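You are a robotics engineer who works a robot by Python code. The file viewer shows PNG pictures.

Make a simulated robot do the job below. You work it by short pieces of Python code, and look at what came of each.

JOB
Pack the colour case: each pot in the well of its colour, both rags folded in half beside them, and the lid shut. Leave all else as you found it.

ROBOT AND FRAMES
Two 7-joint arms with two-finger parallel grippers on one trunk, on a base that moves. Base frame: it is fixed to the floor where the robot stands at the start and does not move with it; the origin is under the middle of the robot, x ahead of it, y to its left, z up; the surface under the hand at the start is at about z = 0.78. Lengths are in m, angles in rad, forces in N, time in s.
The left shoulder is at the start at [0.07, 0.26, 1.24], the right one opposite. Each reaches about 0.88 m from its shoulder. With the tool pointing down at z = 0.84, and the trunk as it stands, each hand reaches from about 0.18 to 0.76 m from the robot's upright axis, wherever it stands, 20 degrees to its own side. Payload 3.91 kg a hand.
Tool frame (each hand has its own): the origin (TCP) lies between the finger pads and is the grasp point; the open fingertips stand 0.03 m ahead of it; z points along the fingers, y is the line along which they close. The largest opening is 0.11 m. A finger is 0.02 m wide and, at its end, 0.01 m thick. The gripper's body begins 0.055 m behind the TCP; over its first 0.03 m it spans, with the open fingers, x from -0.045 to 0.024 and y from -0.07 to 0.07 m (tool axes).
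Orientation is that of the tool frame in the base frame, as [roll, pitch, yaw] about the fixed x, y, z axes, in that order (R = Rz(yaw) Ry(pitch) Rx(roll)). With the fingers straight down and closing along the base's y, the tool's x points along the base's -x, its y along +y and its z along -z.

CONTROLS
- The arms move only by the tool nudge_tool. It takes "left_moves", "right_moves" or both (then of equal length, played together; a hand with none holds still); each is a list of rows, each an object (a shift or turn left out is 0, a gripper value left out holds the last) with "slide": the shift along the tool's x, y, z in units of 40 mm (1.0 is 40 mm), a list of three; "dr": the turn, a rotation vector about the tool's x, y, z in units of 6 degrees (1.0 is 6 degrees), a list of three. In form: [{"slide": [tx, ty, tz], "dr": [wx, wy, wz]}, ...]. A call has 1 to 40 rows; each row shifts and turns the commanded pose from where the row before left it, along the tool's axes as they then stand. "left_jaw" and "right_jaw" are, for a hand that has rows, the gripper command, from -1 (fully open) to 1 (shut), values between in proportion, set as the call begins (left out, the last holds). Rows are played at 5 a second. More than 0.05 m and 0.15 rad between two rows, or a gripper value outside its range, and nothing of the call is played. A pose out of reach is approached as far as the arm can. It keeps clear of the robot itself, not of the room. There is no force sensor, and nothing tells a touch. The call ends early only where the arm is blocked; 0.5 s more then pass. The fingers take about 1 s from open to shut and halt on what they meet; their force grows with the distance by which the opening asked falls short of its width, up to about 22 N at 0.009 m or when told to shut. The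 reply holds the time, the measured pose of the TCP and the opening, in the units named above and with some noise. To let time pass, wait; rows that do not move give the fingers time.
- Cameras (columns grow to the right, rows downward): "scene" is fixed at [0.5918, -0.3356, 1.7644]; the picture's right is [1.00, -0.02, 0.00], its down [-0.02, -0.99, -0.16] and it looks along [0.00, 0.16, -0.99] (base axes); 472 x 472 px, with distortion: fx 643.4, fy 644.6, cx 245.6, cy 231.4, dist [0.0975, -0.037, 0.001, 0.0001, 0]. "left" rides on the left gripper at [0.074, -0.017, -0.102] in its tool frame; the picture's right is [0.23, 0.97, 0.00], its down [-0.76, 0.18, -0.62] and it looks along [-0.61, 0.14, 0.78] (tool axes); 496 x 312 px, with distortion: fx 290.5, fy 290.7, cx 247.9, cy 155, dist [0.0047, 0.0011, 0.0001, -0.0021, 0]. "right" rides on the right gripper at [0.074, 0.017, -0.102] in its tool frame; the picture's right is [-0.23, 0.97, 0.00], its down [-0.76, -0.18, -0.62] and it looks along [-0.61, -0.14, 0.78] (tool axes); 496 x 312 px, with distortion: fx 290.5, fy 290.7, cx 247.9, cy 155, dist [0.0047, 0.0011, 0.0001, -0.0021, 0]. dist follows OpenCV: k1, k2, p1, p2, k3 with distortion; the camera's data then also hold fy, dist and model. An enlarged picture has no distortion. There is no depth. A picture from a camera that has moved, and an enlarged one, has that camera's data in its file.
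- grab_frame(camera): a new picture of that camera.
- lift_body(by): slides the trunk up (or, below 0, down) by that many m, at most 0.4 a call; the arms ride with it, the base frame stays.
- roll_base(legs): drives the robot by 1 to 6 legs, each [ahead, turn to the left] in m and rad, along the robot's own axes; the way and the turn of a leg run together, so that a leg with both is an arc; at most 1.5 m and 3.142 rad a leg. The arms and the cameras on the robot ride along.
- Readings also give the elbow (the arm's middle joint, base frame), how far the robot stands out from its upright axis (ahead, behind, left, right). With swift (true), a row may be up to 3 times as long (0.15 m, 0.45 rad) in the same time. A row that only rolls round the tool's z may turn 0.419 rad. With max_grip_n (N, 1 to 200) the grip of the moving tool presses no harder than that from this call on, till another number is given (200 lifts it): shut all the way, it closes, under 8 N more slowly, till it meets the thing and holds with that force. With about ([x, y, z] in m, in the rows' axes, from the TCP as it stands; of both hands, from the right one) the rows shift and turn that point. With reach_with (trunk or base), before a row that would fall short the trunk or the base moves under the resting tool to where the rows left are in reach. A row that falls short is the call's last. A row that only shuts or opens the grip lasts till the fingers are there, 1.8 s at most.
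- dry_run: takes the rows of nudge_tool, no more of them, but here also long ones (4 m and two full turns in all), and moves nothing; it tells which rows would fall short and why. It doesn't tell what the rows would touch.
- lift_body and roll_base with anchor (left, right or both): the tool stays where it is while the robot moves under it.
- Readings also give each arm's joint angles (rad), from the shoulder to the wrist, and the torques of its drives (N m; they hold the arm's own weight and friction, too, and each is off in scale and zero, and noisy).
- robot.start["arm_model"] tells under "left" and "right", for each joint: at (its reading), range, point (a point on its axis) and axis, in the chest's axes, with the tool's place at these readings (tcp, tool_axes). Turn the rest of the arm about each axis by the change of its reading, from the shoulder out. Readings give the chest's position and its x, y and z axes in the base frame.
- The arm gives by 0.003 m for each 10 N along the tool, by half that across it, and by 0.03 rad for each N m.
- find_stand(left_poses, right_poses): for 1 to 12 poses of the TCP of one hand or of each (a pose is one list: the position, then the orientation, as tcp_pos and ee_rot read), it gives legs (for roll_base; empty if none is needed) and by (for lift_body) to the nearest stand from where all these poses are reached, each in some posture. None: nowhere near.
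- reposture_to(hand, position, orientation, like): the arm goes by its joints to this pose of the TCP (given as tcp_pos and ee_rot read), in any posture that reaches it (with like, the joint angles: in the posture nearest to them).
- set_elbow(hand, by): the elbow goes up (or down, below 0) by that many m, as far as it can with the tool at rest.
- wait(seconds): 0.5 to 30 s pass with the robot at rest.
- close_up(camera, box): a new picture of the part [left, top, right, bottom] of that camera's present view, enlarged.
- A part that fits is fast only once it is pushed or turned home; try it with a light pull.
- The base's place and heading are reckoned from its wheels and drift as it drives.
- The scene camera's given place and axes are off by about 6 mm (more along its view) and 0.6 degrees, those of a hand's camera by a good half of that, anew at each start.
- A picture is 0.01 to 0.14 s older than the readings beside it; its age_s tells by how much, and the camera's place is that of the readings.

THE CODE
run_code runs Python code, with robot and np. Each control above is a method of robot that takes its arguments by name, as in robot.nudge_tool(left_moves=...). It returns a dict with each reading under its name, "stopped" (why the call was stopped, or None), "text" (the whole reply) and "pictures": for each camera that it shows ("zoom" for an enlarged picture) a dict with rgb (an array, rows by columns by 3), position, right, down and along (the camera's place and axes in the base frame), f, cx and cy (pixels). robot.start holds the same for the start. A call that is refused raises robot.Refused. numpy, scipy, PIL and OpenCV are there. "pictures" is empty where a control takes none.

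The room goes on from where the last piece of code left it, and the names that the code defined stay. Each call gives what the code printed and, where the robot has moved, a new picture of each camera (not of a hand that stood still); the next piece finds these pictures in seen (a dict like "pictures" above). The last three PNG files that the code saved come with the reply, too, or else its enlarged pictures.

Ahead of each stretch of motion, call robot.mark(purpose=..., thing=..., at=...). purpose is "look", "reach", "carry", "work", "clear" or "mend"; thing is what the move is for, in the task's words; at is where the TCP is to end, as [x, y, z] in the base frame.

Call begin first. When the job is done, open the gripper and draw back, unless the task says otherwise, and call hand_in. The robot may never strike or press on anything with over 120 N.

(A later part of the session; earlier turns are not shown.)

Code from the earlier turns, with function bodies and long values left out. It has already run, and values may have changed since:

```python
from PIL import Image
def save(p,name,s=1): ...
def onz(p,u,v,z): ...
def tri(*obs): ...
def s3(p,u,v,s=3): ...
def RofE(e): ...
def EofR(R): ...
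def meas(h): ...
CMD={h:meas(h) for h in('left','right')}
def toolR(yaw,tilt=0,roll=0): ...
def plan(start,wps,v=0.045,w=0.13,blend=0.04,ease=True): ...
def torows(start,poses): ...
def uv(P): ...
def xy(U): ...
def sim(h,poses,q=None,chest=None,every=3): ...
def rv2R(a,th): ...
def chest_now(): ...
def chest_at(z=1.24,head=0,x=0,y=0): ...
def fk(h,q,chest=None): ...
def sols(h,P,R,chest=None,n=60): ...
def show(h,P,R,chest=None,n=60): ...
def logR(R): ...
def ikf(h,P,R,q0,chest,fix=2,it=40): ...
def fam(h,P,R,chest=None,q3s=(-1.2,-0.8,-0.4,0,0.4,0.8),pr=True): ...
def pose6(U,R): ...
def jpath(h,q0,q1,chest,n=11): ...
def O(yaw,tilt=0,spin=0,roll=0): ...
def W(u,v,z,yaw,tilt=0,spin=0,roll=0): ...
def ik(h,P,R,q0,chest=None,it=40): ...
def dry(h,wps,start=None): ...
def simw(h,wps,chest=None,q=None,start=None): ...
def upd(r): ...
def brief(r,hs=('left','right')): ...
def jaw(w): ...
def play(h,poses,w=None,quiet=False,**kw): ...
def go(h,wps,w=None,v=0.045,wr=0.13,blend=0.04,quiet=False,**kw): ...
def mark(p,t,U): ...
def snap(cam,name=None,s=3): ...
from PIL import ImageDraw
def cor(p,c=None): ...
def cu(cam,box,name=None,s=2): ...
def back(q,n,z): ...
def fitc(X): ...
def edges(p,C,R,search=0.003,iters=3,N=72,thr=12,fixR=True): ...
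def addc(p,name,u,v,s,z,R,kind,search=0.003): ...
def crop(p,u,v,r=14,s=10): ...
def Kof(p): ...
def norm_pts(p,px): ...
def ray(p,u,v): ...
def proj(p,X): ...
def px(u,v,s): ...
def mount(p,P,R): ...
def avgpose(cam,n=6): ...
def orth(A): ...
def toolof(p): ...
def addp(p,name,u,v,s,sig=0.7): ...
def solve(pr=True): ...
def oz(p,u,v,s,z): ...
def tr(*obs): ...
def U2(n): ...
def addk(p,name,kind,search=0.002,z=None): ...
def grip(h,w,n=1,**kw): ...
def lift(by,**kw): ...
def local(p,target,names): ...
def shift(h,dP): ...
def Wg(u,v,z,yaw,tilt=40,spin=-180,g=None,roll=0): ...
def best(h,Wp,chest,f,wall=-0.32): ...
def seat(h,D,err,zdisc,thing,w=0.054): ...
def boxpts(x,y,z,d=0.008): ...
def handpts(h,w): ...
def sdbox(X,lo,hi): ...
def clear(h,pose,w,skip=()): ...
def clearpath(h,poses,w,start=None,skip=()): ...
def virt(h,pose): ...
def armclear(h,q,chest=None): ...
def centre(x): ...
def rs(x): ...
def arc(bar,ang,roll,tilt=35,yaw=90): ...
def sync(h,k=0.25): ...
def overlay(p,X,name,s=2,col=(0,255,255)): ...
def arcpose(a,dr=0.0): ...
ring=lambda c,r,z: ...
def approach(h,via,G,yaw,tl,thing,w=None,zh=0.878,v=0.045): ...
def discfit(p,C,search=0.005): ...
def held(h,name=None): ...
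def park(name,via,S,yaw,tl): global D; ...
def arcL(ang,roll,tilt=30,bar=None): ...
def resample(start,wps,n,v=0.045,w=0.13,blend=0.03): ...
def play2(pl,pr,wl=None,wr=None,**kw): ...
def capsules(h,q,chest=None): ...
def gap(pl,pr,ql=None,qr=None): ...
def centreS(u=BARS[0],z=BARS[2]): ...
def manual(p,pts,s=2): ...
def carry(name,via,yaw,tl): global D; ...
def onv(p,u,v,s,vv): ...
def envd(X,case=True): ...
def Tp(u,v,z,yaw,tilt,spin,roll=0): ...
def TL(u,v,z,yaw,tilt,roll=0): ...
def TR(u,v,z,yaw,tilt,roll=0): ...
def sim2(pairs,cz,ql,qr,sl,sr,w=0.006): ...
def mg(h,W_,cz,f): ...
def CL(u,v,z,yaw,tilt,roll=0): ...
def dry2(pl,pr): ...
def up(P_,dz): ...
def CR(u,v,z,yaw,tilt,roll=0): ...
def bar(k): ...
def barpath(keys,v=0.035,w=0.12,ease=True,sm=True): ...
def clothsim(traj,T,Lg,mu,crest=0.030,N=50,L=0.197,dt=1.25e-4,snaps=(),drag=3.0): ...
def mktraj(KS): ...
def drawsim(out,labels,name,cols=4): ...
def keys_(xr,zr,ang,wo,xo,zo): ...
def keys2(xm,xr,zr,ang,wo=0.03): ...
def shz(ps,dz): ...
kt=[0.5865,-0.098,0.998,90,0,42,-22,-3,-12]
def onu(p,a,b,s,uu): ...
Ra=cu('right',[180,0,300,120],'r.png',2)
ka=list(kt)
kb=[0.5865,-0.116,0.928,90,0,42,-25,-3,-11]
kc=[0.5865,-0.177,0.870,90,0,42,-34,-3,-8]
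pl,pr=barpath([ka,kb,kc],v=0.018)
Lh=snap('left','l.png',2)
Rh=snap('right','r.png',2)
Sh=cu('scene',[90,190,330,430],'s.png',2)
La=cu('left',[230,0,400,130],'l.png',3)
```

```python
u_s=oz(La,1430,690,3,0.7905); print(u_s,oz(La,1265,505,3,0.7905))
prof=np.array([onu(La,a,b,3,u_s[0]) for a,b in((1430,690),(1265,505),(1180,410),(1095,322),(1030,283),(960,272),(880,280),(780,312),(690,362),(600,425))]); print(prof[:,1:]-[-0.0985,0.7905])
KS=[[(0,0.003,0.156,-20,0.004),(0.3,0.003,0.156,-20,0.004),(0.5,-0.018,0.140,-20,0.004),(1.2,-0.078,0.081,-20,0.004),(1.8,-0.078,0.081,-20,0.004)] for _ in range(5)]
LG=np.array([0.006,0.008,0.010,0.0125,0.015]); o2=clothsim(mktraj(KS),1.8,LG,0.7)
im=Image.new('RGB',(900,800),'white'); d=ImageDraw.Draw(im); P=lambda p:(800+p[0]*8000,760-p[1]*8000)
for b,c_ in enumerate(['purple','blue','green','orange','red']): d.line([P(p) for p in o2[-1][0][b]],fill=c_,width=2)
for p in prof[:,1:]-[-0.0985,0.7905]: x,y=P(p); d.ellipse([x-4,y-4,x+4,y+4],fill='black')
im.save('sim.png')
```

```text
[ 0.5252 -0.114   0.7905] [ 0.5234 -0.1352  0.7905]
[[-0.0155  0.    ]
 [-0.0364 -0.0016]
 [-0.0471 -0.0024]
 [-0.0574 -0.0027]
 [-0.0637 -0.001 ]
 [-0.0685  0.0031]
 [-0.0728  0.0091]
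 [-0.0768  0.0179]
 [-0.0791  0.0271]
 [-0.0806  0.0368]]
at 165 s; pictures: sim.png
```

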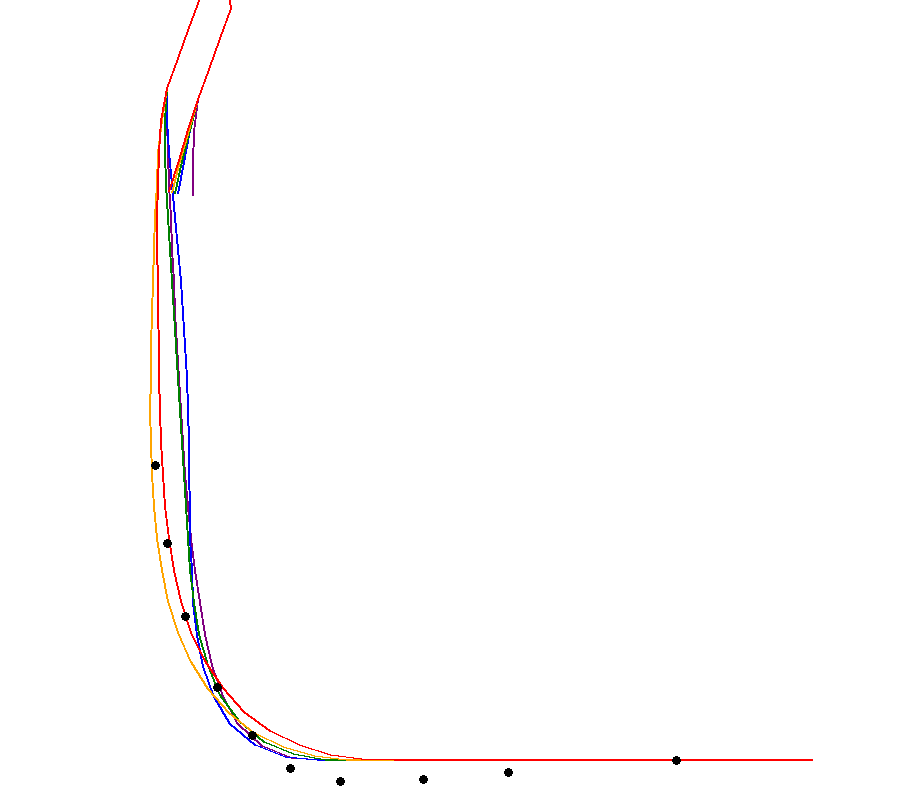

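```python
sync('left'); sync('right')
kd=[0.5865,-0.161,0.858,90,0,42,-27,-3,-11]
ke=[0.5865,-0.1435,0.837,90,0,42,-19,-3,-15]
pl,pr=barpath([kc,kd,ke],v=0.016)
print(len(pl),gap(pl,pr)[0].min(),clearpath('right',pr,0.03),clearpath('left',pl,0.03),dry2(pl,pr))
play2(pl,pr)
Lh=snap('left','l.png',3); Rh=snap('right','r.png',2)
```

```text
4 0.07 {'lid': (14, 'body', 3), 'back': (117, 'wrist', 0), 'right': (129, 'wrist', 0), 'table': (48, 'tip', 3), 'case': (17, 'tip', 3), 'pots': (74, 'tip', 3), 'shelf': (226, 'cam', 0)} {'lid': (188, 'tip', 2), 'back': (320, 'tip', 0), 'right': (204, 'tip', 0), 'table': (44, 'tip', 3), 'case': (22, 'tip', 3), 'pots': (67, 'tip', 3), 'shelf': (159, 'body', 0)} left hand would fall short: row 4 (row 4: the arm would meet the robot's body; short by 0.003 m and 0.017 rad; no clear posture reaches the last pose from here; it does with the base -0.1 m ahead and 0.0 to the left and the trunk moved by -0.15; it does with the tool turned by [-0.209, 0.0, -0.157] rad about the base axes; with reach_with the robot looks for a place from which the rows are in reach)
Traceback (most recent call last):
  File "code115", line 6, in <module>
    play2(pl,pr)
    ~~~~~^^^^^^^
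  File "code60", line 11, in play2
    t_=robot.dry_run(**a)['text']; assert t_.startswith('every'),t_
                                          ~~~~~~~~~~~~~^^^^^^^^^
AssertionError: left hand would fall short: row 4 (row 4: the arm would meet the robot's body; short by 0.003 m and 0.017 rad; no clear posture reaches the last pose from here; it does with the base -0.1 m ahead and 0.0 to the left and the trunk moved by -0.15; it does with the tool turned by [-0.209, 0.0, -0.157] rad about the base axes; with reach_with the robot looks for a place from which the rows are in reach)
at 165 s; pictures: scene
```

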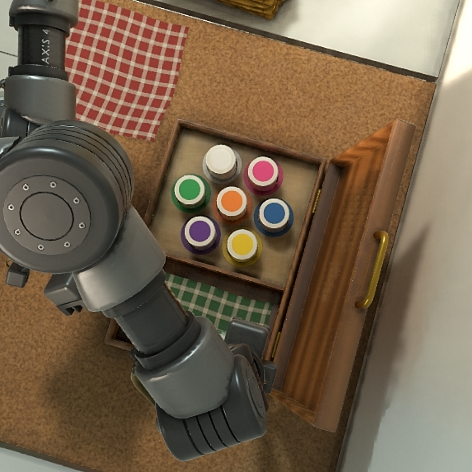

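```python
for lr in(-21,-22,-23,-25):
    kd=[0.5865,-0.161,0.858,90,0,42,-29,-3,-13]
    ke=[0.5865,-0.1435,0.837,90,0,42,lr,-3,-19]
    pl,pr=barpath([kc,kd,ke],v=0.016); t_=dry2(pl,pr); print(lr,t_[:100])
    if t_.startswith('every'): break
print(len(pl),gap(pl,pr)[0].min(),clearpath('right',pr,0.03),clearpath('left',pl,0.03))
play2(pl,pr)
Lh=snap('left','l.png',3); Rh=snap('right','r.png',2)
```

```text
-21 every row is in reach
4 0.08 {'lid': (13, 'body', 3), 'back': (117, 'wrist', 0), 'right': (120, 'wrist', 3), 'table': (46, 'tip', 3), 'case': (16, 'tip', 3), 'pots': (74, 'tip', 3), 'shelf': (225, 'cam', 0)} {'lid': (188, 'tip', 2), 'back': (320, 'tip', 0), 'right': (204, 'tip', 0), 'table': (43, 'tip', 3), 'case': (21, 'tip', 3), 'pots': (67, 'tip', 3), 'shelf': (159, 'body', 0)}
stopped: None t 166.1 chest [-0.0004, -0.0011, 1.2614]
left uv [ 0.4891 -0.1325  0.8629] dP(mm) [-2.   0.7  0.1] dR(deg) [-0.08 -0.16 -0.11] w 0.0023 
   q [0.981, -0.333, -1.716, 1.318, -0.513, -1.065, 2.323] elbow [0.312 0.207 1.063] tq [14.51, -8.74, 8.23, 3.64, 1.11, 0.04, 0.12]
right uv [ 0.6674 -0.1543  0.8659] dP(mm) [-0.1 -1.  -0.4] dR(deg) [ 0.03  0.14 -0.  ] w 0.0024 
   q [1.571, -0.075, 2.185, 1.286, 1.215, -0.073, -2.506] elbow [ 0.504 -0.11   1.243] tq [26.68, -0.28, -4.57, -3.08, 0.28, -0.45, 0.06]
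at 166 s; pictures: scene, right, left, l.png, r.png
```

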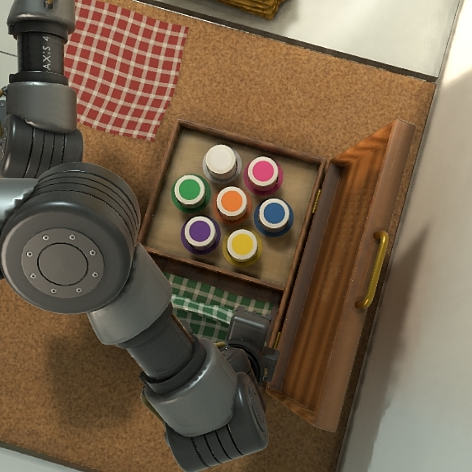

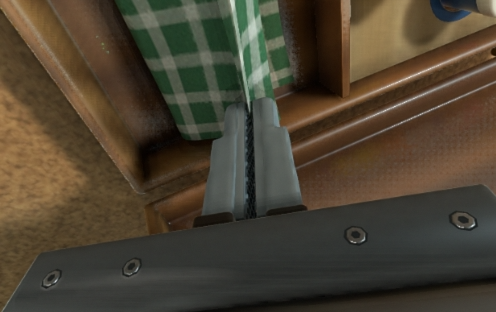

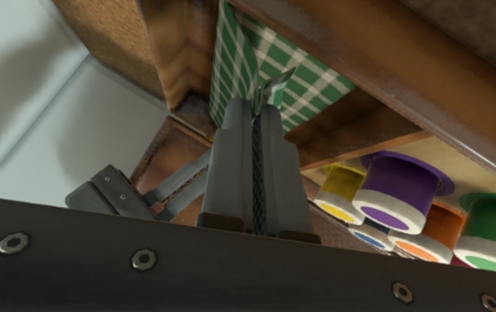

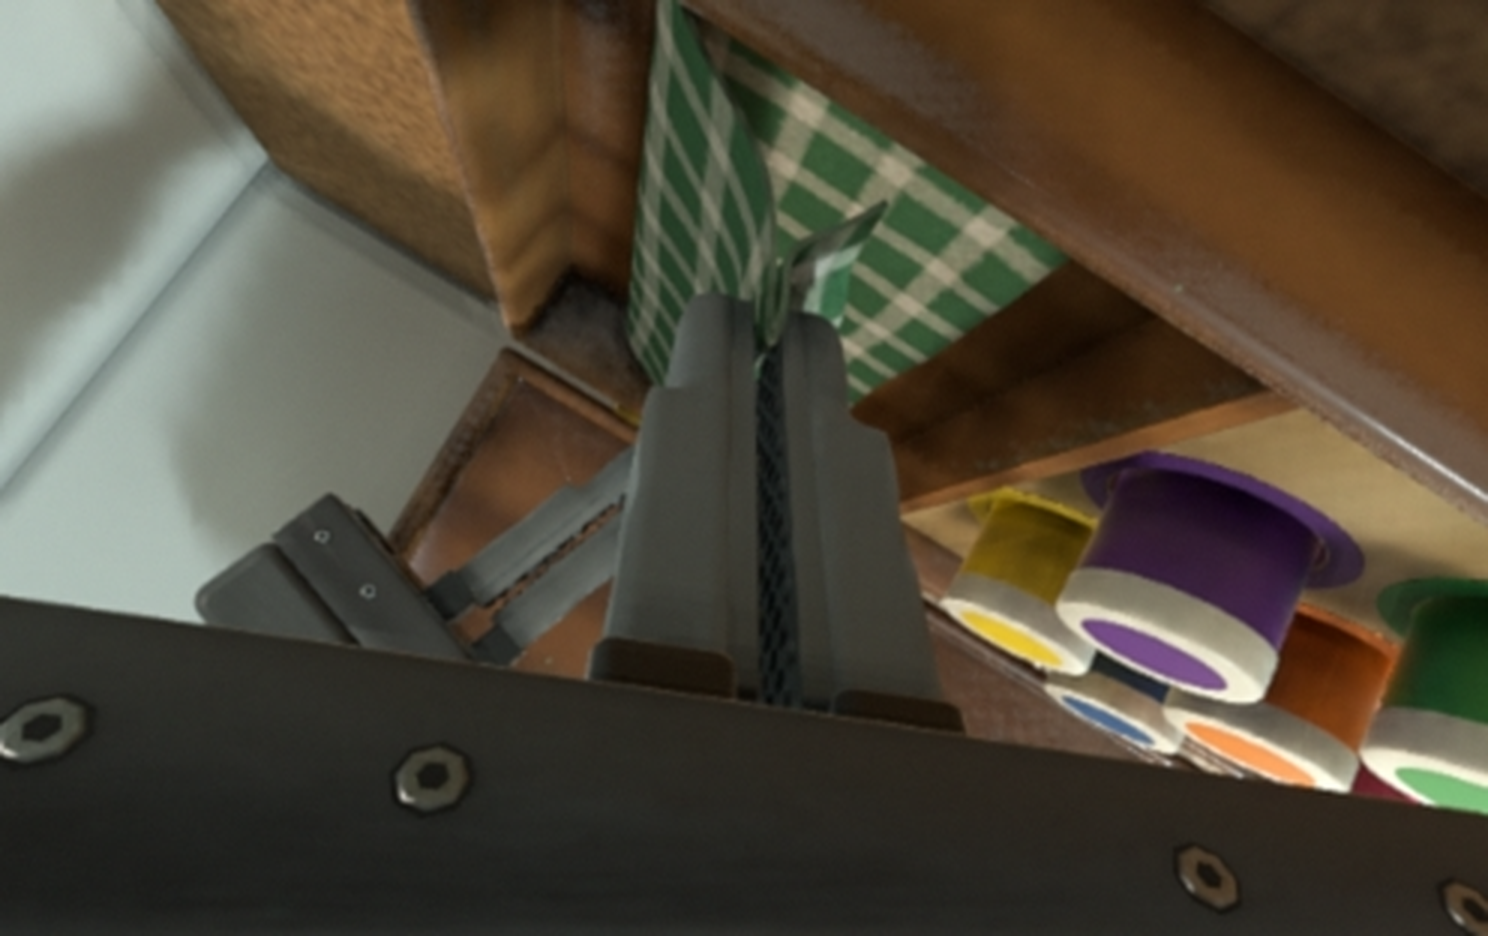

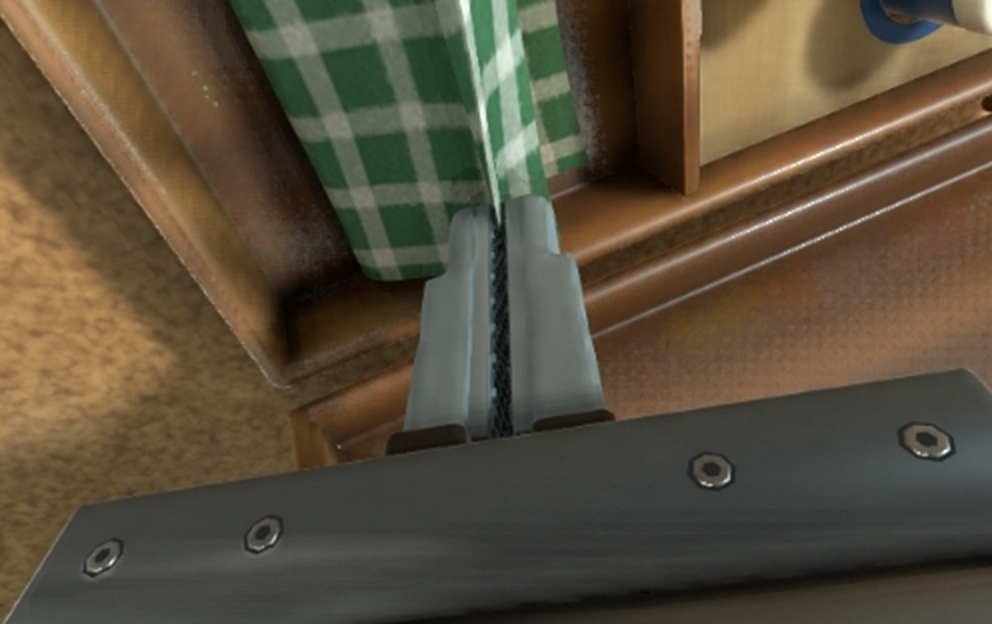

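```python
print('apex',oz(Rh,362,270,2,0.797),oz(Rh,232,0,2,0.797),oz(Lh,628,330,3,0.797),oz(Lh,660,10,3,0.797))
print('free',oz(Rh,588,165,2,0.7905),oz(Lh,1068,262,3,0.7905))
prof=np.array([onu(Lh,a,b,3,0.492) for a,b in((680,5),(705,55),(740,115),(768,170),(778,225),(770,270),(885,205))]); print(prof[:,1:]-[-0.0985,0.7905])
KS=[];LB=[];LG=[]
for Lg in(0.009,0.0105,0.012,0.0135):
  for ang in(-20,0,19):
    KS.append(keys2(0.078,-0.045,0.0465,ang)); LB.append('Lg %g ang %g '%(Lg,ang)); LG.append(Lg)
out=clothsim(mktraj(KS),3.0,np.array(LG),0.7,snaps=(1.2,2.19,2.69)); drawsim(out,LB,'sim.png',cols=3)
print([round(out[1][0][b][:,0].min(),4) for b in range(12)])
```

```text
apex [ 0.6895 -0.1848  0.797 ] [ 0.6066 -0.1843  0.797 ] [ 0.6863 -0.183   0.797 ] [ 0.5063 -0.184   0.797 ]
free [ 0.6883 -0.0979  0.7905] [ 0.5135 -0.0988  0.7905]
[[-0.079   0.0134]
 [-0.0716  0.0183]
 [-0.0623  0.0236]
 [-0.0543  0.0289]
 [-0.0487  0.0356]
 [-0.0462  0.0425]
 [-0.0363  0.0233]]
[np.float64(-0.0812), np.float64(-0.0801), np.float64(-0.078), np.float64(-0.0843), np.float64(-0.0854), np.float64(-0.0823), np.float64(-0.0875), np.float64(-0.0868), np.float64(-0.0842), np.float64(-0.09), np.float64(-0.0885), np.float64(-0.0874)]
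at 166 s; pictures: sim.png
```

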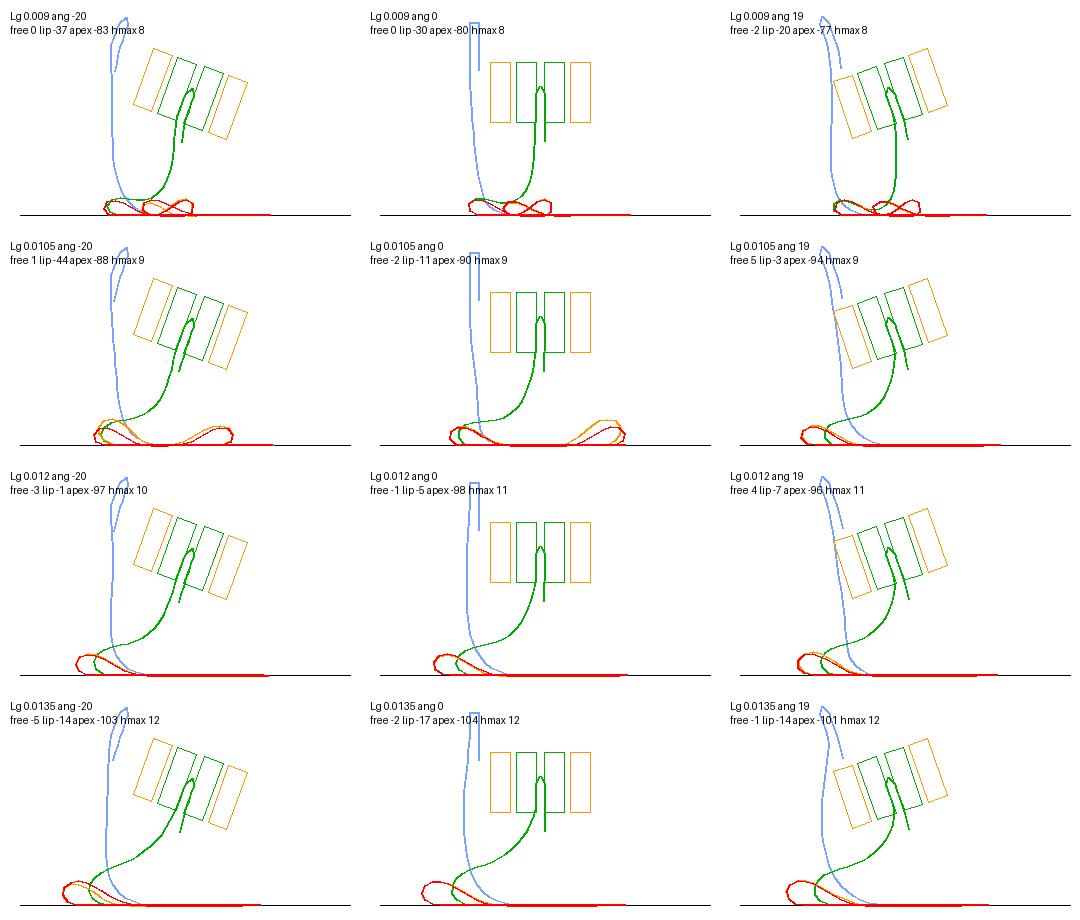

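```python
mark('clear','green rag',[0.5865,-0.138,0.87])
r=upd(robot.nudge_tool(left_moves=[{}],right_moves=[{}],left_jaw=jaw(0.036),right_jaw=jaw(0.036))); brief(r)
Lh=snap('left','l.png',2); Rh=snap('right','r.png',2); Sh=cu('scene',[90,190,330,430],'s.png',2)
```

```text
stopped: None t 166.9 chest [-0.0004, -0.0009, 1.2614]
left uv [ 0.4891 -0.1326  0.8627] dP(mm) [-2.   0.6 -0.1] dR(deg) [-0.08 -0.16 -0.11] w 0.0362 
   q [0.979, -0.335, -1.716, 1.316, -0.515, -1.065, 2.323] elbow [0.312 0.207 1.063] tq [15.07, -8.23, 8.08, 4.21, 1.26, 0.1, 0.12]
right uv [ 0.6676 -0.1543  0.8657] dP(mm) [ 0.2 -1.  -0.6] dR(deg) [ 0.03  0.14 -0.  ] w 0.0364 
   q [1.571, -0.075, 2.185, 1.285, 1.215, -0.072, -2.506] elbow [ 0.504 -0.11   1.243] tq [26.22, -0.25, -4.55, -2.52, 0.51, -0.28, 0.05]
at 167 s; pictures: scene, right, left, l.png, r.png, s.png
```

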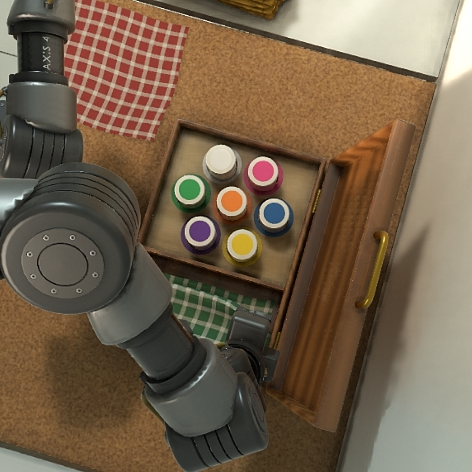

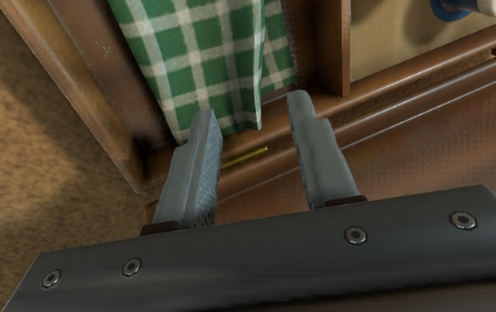

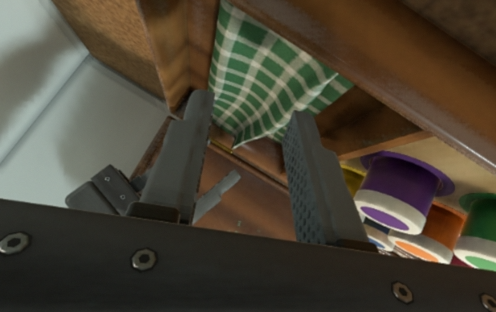

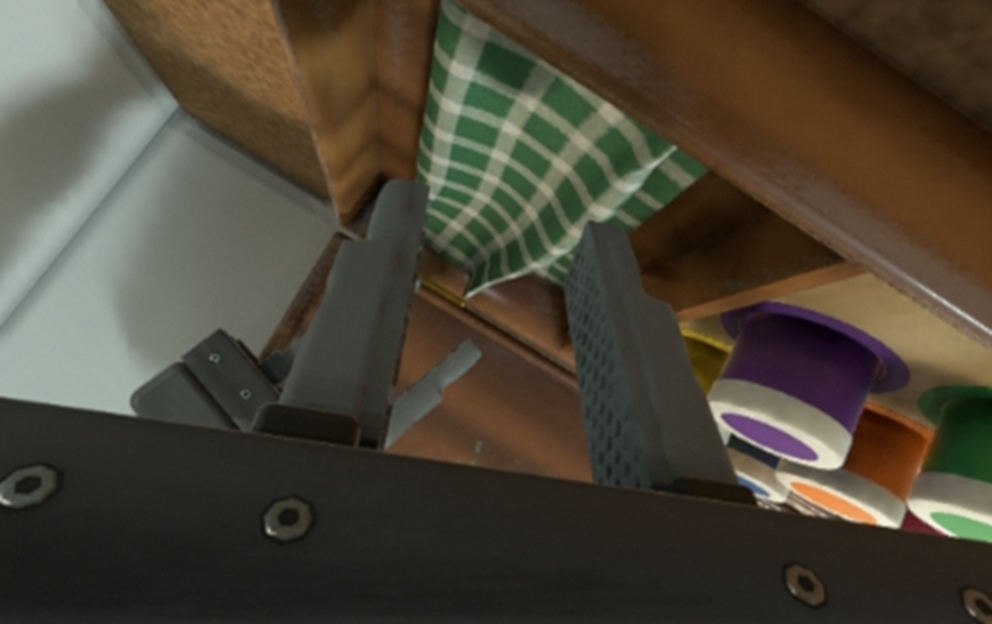

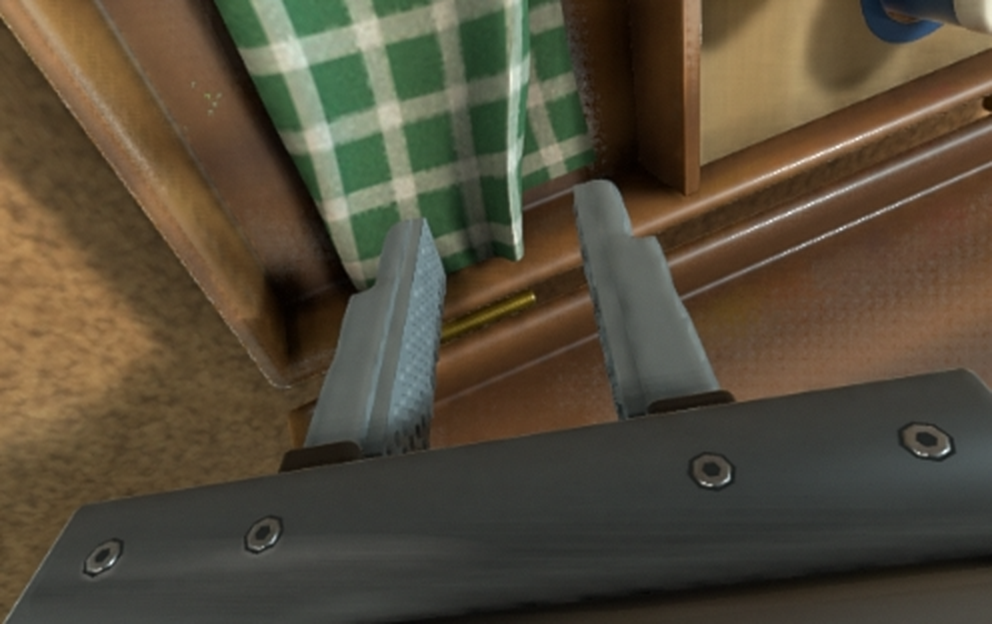

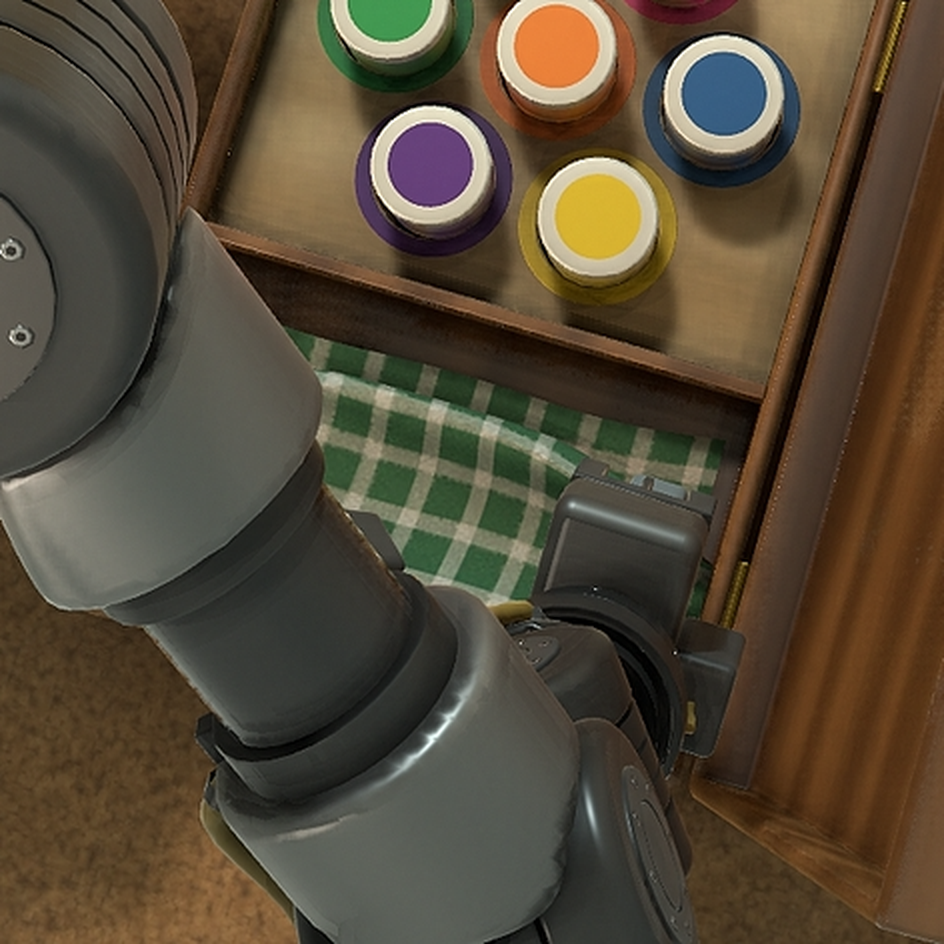

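```python
Lh=cu('left',[190,0,380,170],'l.png',2); Rh=cu('right',[90,0,330,170],'r.png',2); Sh=cu('scene',[130,230,300,400],'s.png',2)
```

```text
at 167 s; pictures: l.png, r.png, s.png
```

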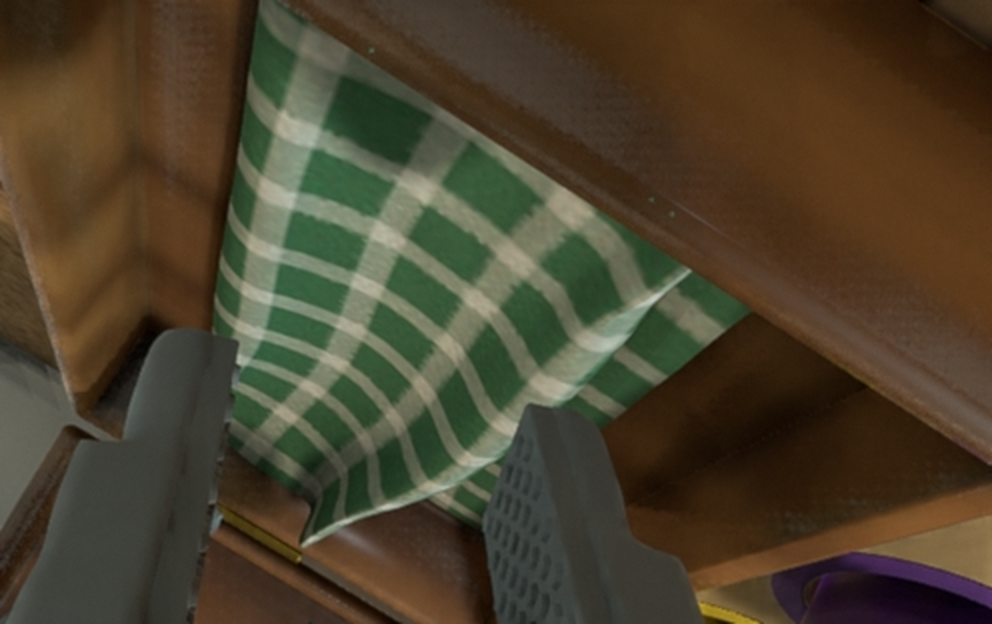

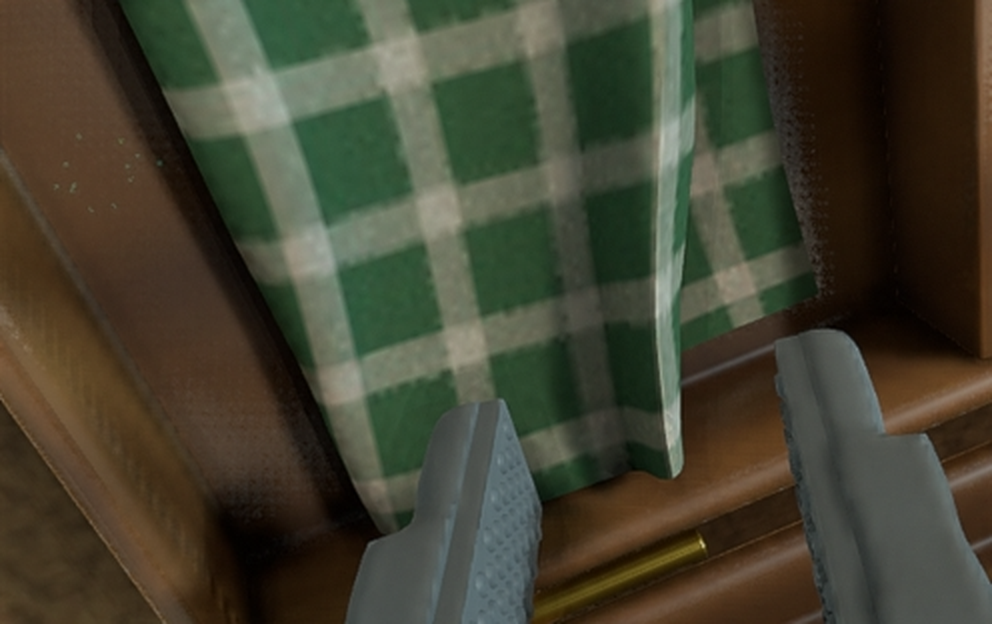

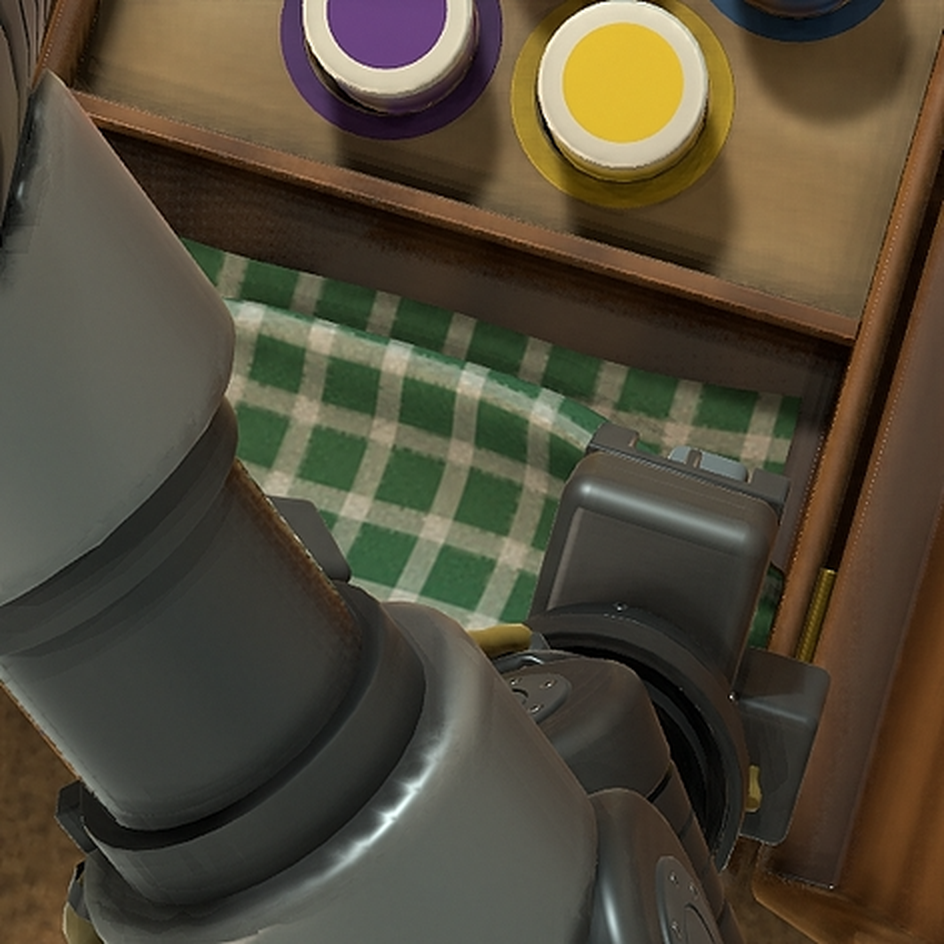

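```python
print('crest far',tr((Rh,675,472,2),(Lh,303,545,2)))
print('foot far',tr((Rh,632,470,2),(Lh,310,500,2)))
print('free',oz(Rh,818,296,2,0.7905),oz(Lh,750,315,2,0.7905),oz(Sh,800,397,2,0.7905),oz(Sh,185,238,2,0.7905))
print('apex',oz(Rh,378,530,2,0.797),oz(Rh,120,0,2,0.797),oz(Lh,260,0,2,0.797))
# crest stripe crossings
for a,b in (((645,300),(243,308)),((603,343),(322,328)),((552,388),(398,352)),((505,428),(474,375)),((465,460),(546,405))):
    print(tr((Lh,*a,2),(Sh,*b,2)))
```

```text
crest far (array([ 0.6925, -0.1383,  0.8197]), [0.0003, 0.0003])
foot far (array([ 0.6993, -0.1431,  0.8048]), [0.0009, 0.0009])
free [ 0.6884 -0.0949  0.7905] [ 0.5132 -0.1001  0.7905] [ 0.6864 -0.0943  0.7905] [ 0.5129 -0.0992  0.7905]
apex [ 0.6957 -0.1895  0.797 ] [ 0.6054 -0.188   0.797 ] [ 0.5034 -0.1838  0.797 ]
(array([ 0.5331, -0.1124,  0.7856]), [0.0006, 0.0006])
(array([ 0.5553, -0.1114,  0.7842]), [0.0007, 0.0007])
(array([ 0.5776, -0.1123,  0.7869]), [0.0005, 0.0005])
(array([ 0.5997, -0.1133,  0.7909]), [0.0002, 0.0002])
(array([ 0.6209, -0.1156,  0.7948]), [0.0, 0.0])
at 167 s; pictures: none, as the robot has not moved
```

```python
Ss=[(243,308),(322,328),(398,352),(474,375),(546,405)]
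Ls=[(645,300),(603,343),(552,388),(505,428),(465,460),(425,485),(385,505),(345,520)]
for s_ in Ss: print(oz(Sh,*s_,2,0.80))
for i in range(4): print(tr((Lh,*Ls[i+1],2),(Sh,*Ss[i],2)),'|',tr((Lh,*Ls[i],2),(Sh,*Ss[i+1],2)))
for i,l in enumerate(Ls): print(onu(Lh,*l,2,0.692-0.008-0.0215*(7-i)))
S2=cu('scene',[165,270,265,330],'s.png',3)
R2=cu('right',[220,0,320,140],'r.png',2)
L2=cu('left',[215,60,355,160],'l.png',3)
```

```text
[ 0.5351 -0.1134  0.8   ]
[ 0.5572 -0.1127  0.8   ]
[ 0.5788 -0.1132  0.8   ]
[ 0.6003 -0.1134  0.8   ]
[ 0.6212 -0.1157  0.8   ]
(array([ 0.5346, -0.1137,  0.7957]), [0.0004, 0.0004]) | (array([ 0.5539, -0.1099,  0.7727]), [0.002, 0.002])
(array([ 0.557 , -0.1136,  0.7968]), [0.0011, 0.0011]) | (array([ 0.576 , -0.1098,  0.7728]), [0.0026, 0.0026])
(array([ 0.5789, -0.1146,  0.7995]), [0.0015, 0.0015]) | (array([ 0.5985, -0.1108,  0.7768]), [0.002, 0.002])
(array([ 0.6006, -0.1156,  0.8023]), [0.0021, 0.0021]) | (array([ 0.6201, -0.1131,  0.7823]), [0.0021, 0.0021])
[ 0.5335 -0.1116  0.7853]
[ 0.555  -0.1107  0.7843]
[ 0.5765 -0.1119  0.7874]
[ 0.598  -0.1137  0.7916]
[ 0.6195 -0.1158  0.7953]
[ 0.641  -0.1195  0.7993]
[ 0.6625 -0.1248  0.8036]
[ 0.684  -0.1317  0.8081]
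at 167 s; pictures: s.png, r.png, l.png
```

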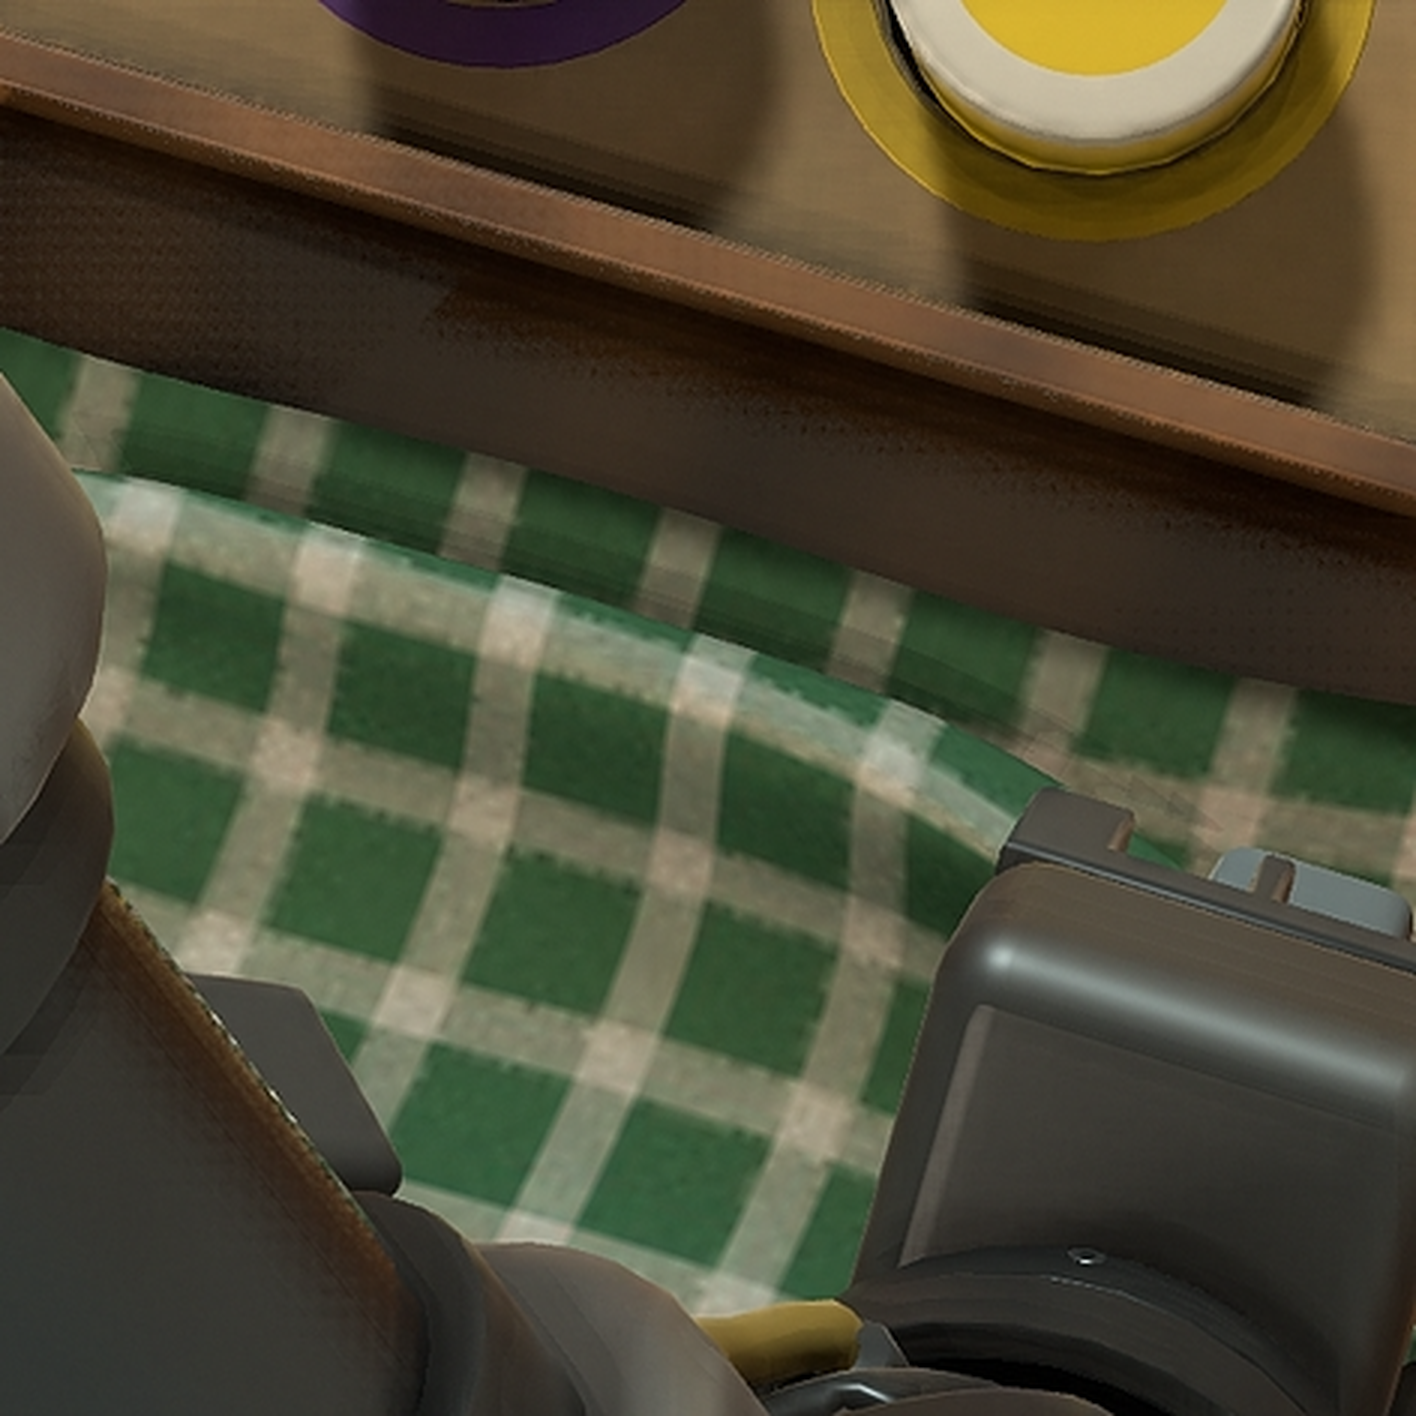

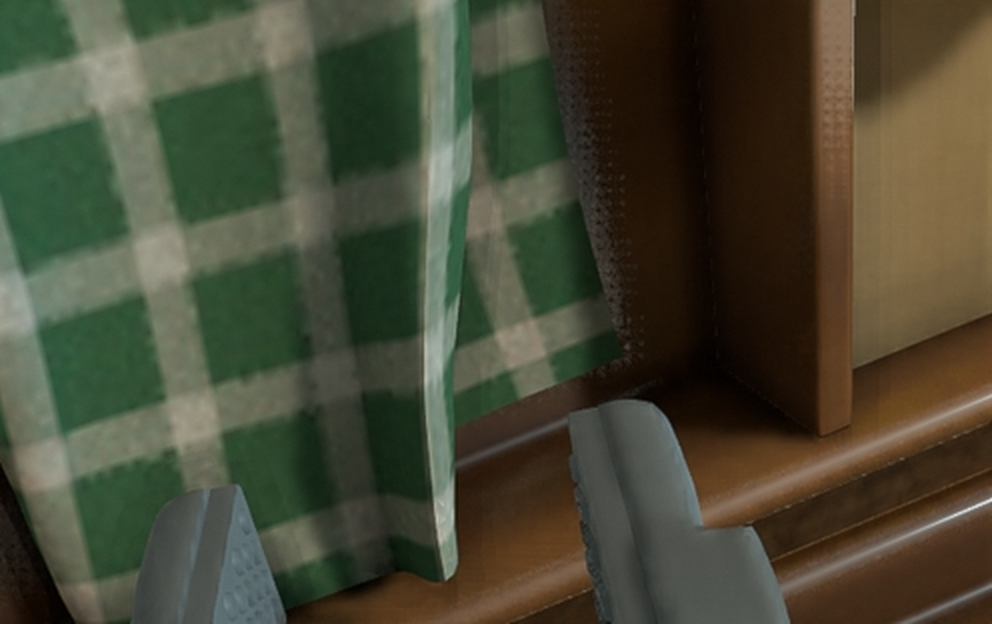

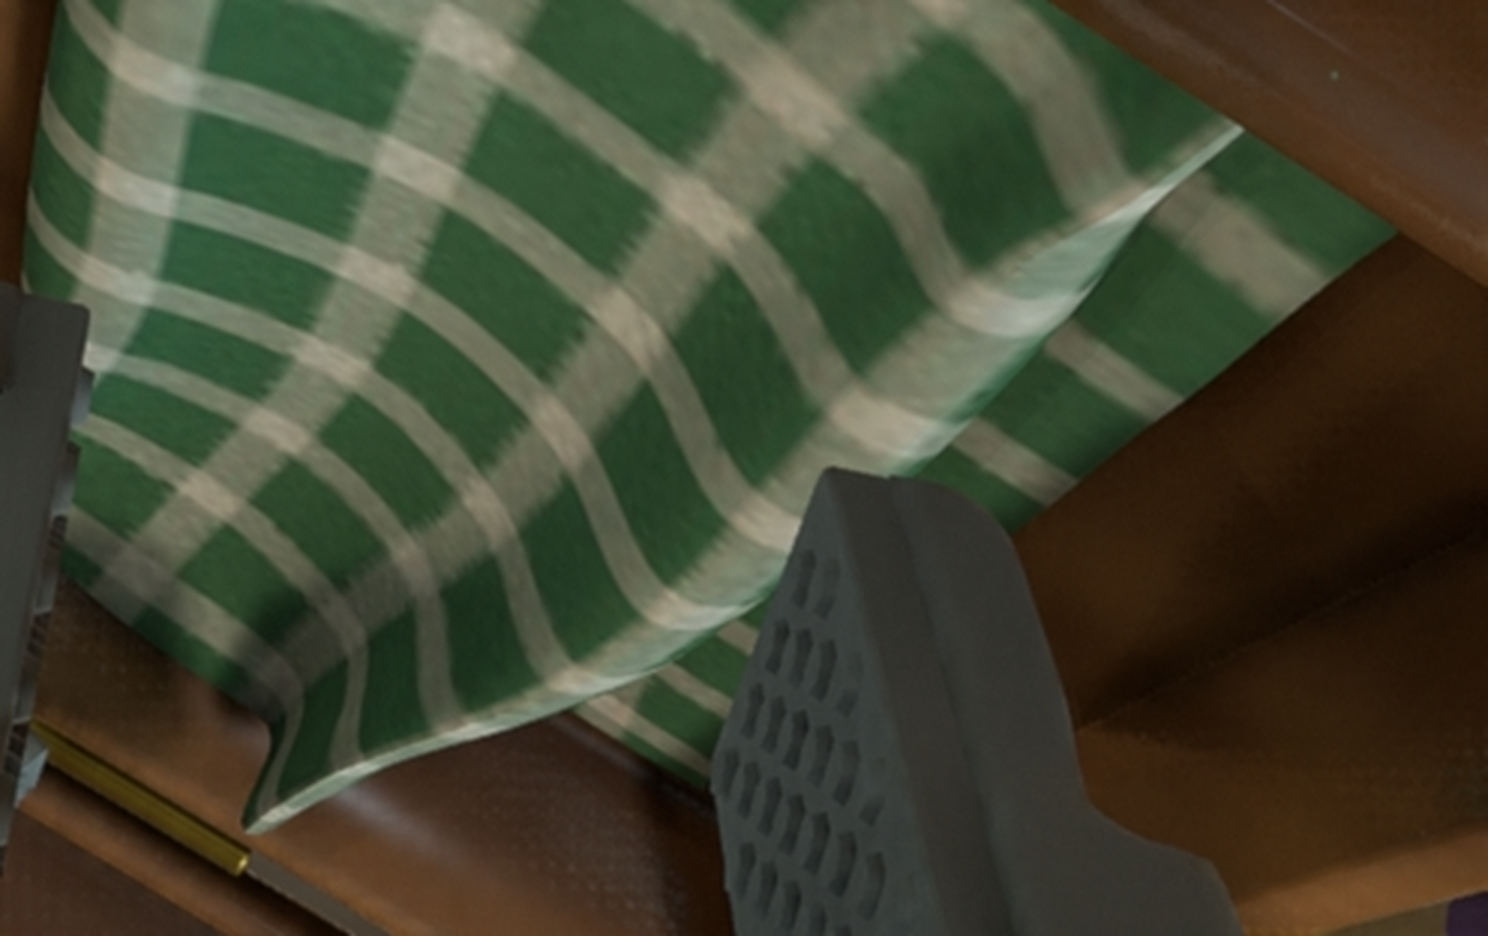

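```python
for a,b in (((437,535),(268,822)),((436,378),(350,778)),((440,195),(450,728)),((440,20),(565,685))):
    print('crest',tr((R2,*a,2),(L2,*b,3)))
for a,b in (((362,520),(275,665)),((328,372),(345,610)),((318,210),(415,560)),((292,30),(485,497))):
    print('3rd stripe',tr((R2,*a,2),(L2,*b,3)))
for a,b in (((195,425),(205,495)),((162,255),(277,432)),((118,78),(335,365))):
    print('4th stripe',tr((R2,*a,2),(L2,*b,3)))
print(tr((R2,622,358,2),(Sh,800,397,2)))
```

```text
crest (array([ 0.6862, -0.1378,  0.8192]), [0.0001, 0.0001])
crest (array([ 0.6662, -0.1322,  0.8145]), [0.0005, 0.0005])
crest (array([ 0.6454, -0.1257,  0.8096]), [0.0012, 0.0012])
crest (array([ 0.6277, -0.1194,  0.8045]), [0.0009, 0.0009])
3rd stripe (array([ 0.6906, -0.1456,  0.8014]), [0.0012, 0.0012])
3rd stripe (array([ 0.6684, -0.1425,  0.7973]), [0.0003, 0.0003])
3rd stripe (array([ 0.6471, -0.1381,  0.7951]), [0.0011, 0.0011])
3rd stripe (array([ 0.6259, -0.1351,  0.7929]), [0.0015, 0.0015])
4th stripe (array([ 0.6703, -0.1628,  0.7938]), [0.0005, 0.0005])
4th stripe (array([ 0.6471, -0.1584,  0.7908]), [0.0003, 0.0003])
4th stripe (array([ 0.6255, -0.1558,  0.7893]), [0.0002, 0.0002])
(array([ 0.6868, -0.0949,  0.7921]), [0.0007, 0.0007])
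at 167 s; pictures: none, as the robot has not moved
```

```python
sync('left'); sync('right')
t1=TR(0.642,-0.1265,0.828,172,0,-5); t2=TR(0.640,-0.1255,0.7985,170,0,-3)
ps=plan(CMD['right'],[t1,t2],v=0.018,blend=0.008)
print(len(ps),dry('right',ps),clearpath('right',ps,0.026),gap([CMD['left']]*len(ps),ps)[0])
mark('mend','green rag',[0.64,-0.126,0.8285])
play('right',ps,w=0.026)
Lh=cu('left',[190,20,380,190],'l.png',2); Rh=cu('right',[130,0,370,170],'r.png',2)
```

```text
5 every row is in reach {'lid': (16, 'body', 0), 'back': (120, 'wrist', 0), 'right': (127, 'wrist', 0), 'table': (14, 'tip', 4), 'case': (19, 'tip', 0), 'pots': (44, 'finger', 4), 'shelf': (230, 'wrist', 0)} [0.07 0.05 0.04 0.03 0.03]
stopped: None t 168.4 chest [-0.0005, -0.0007, 1.2614]
right uv [ 0.6387 -0.1261  0.8295] dP(mm) [-1.1  1.   1. ] dR(deg) [-0.21  0.04  0.19] w 0.0259 
   q [1.513, -0.297, 2.152, 1.342, 1.004, 0.033, -2.176] elbow [ 0.47  -0.034  1.226] tq [26.87, -0.69, -5.35, -1.67, -0.05, -0.04, -0.01]
at 168 s; pictures: scene, right, l.png, r.png
```

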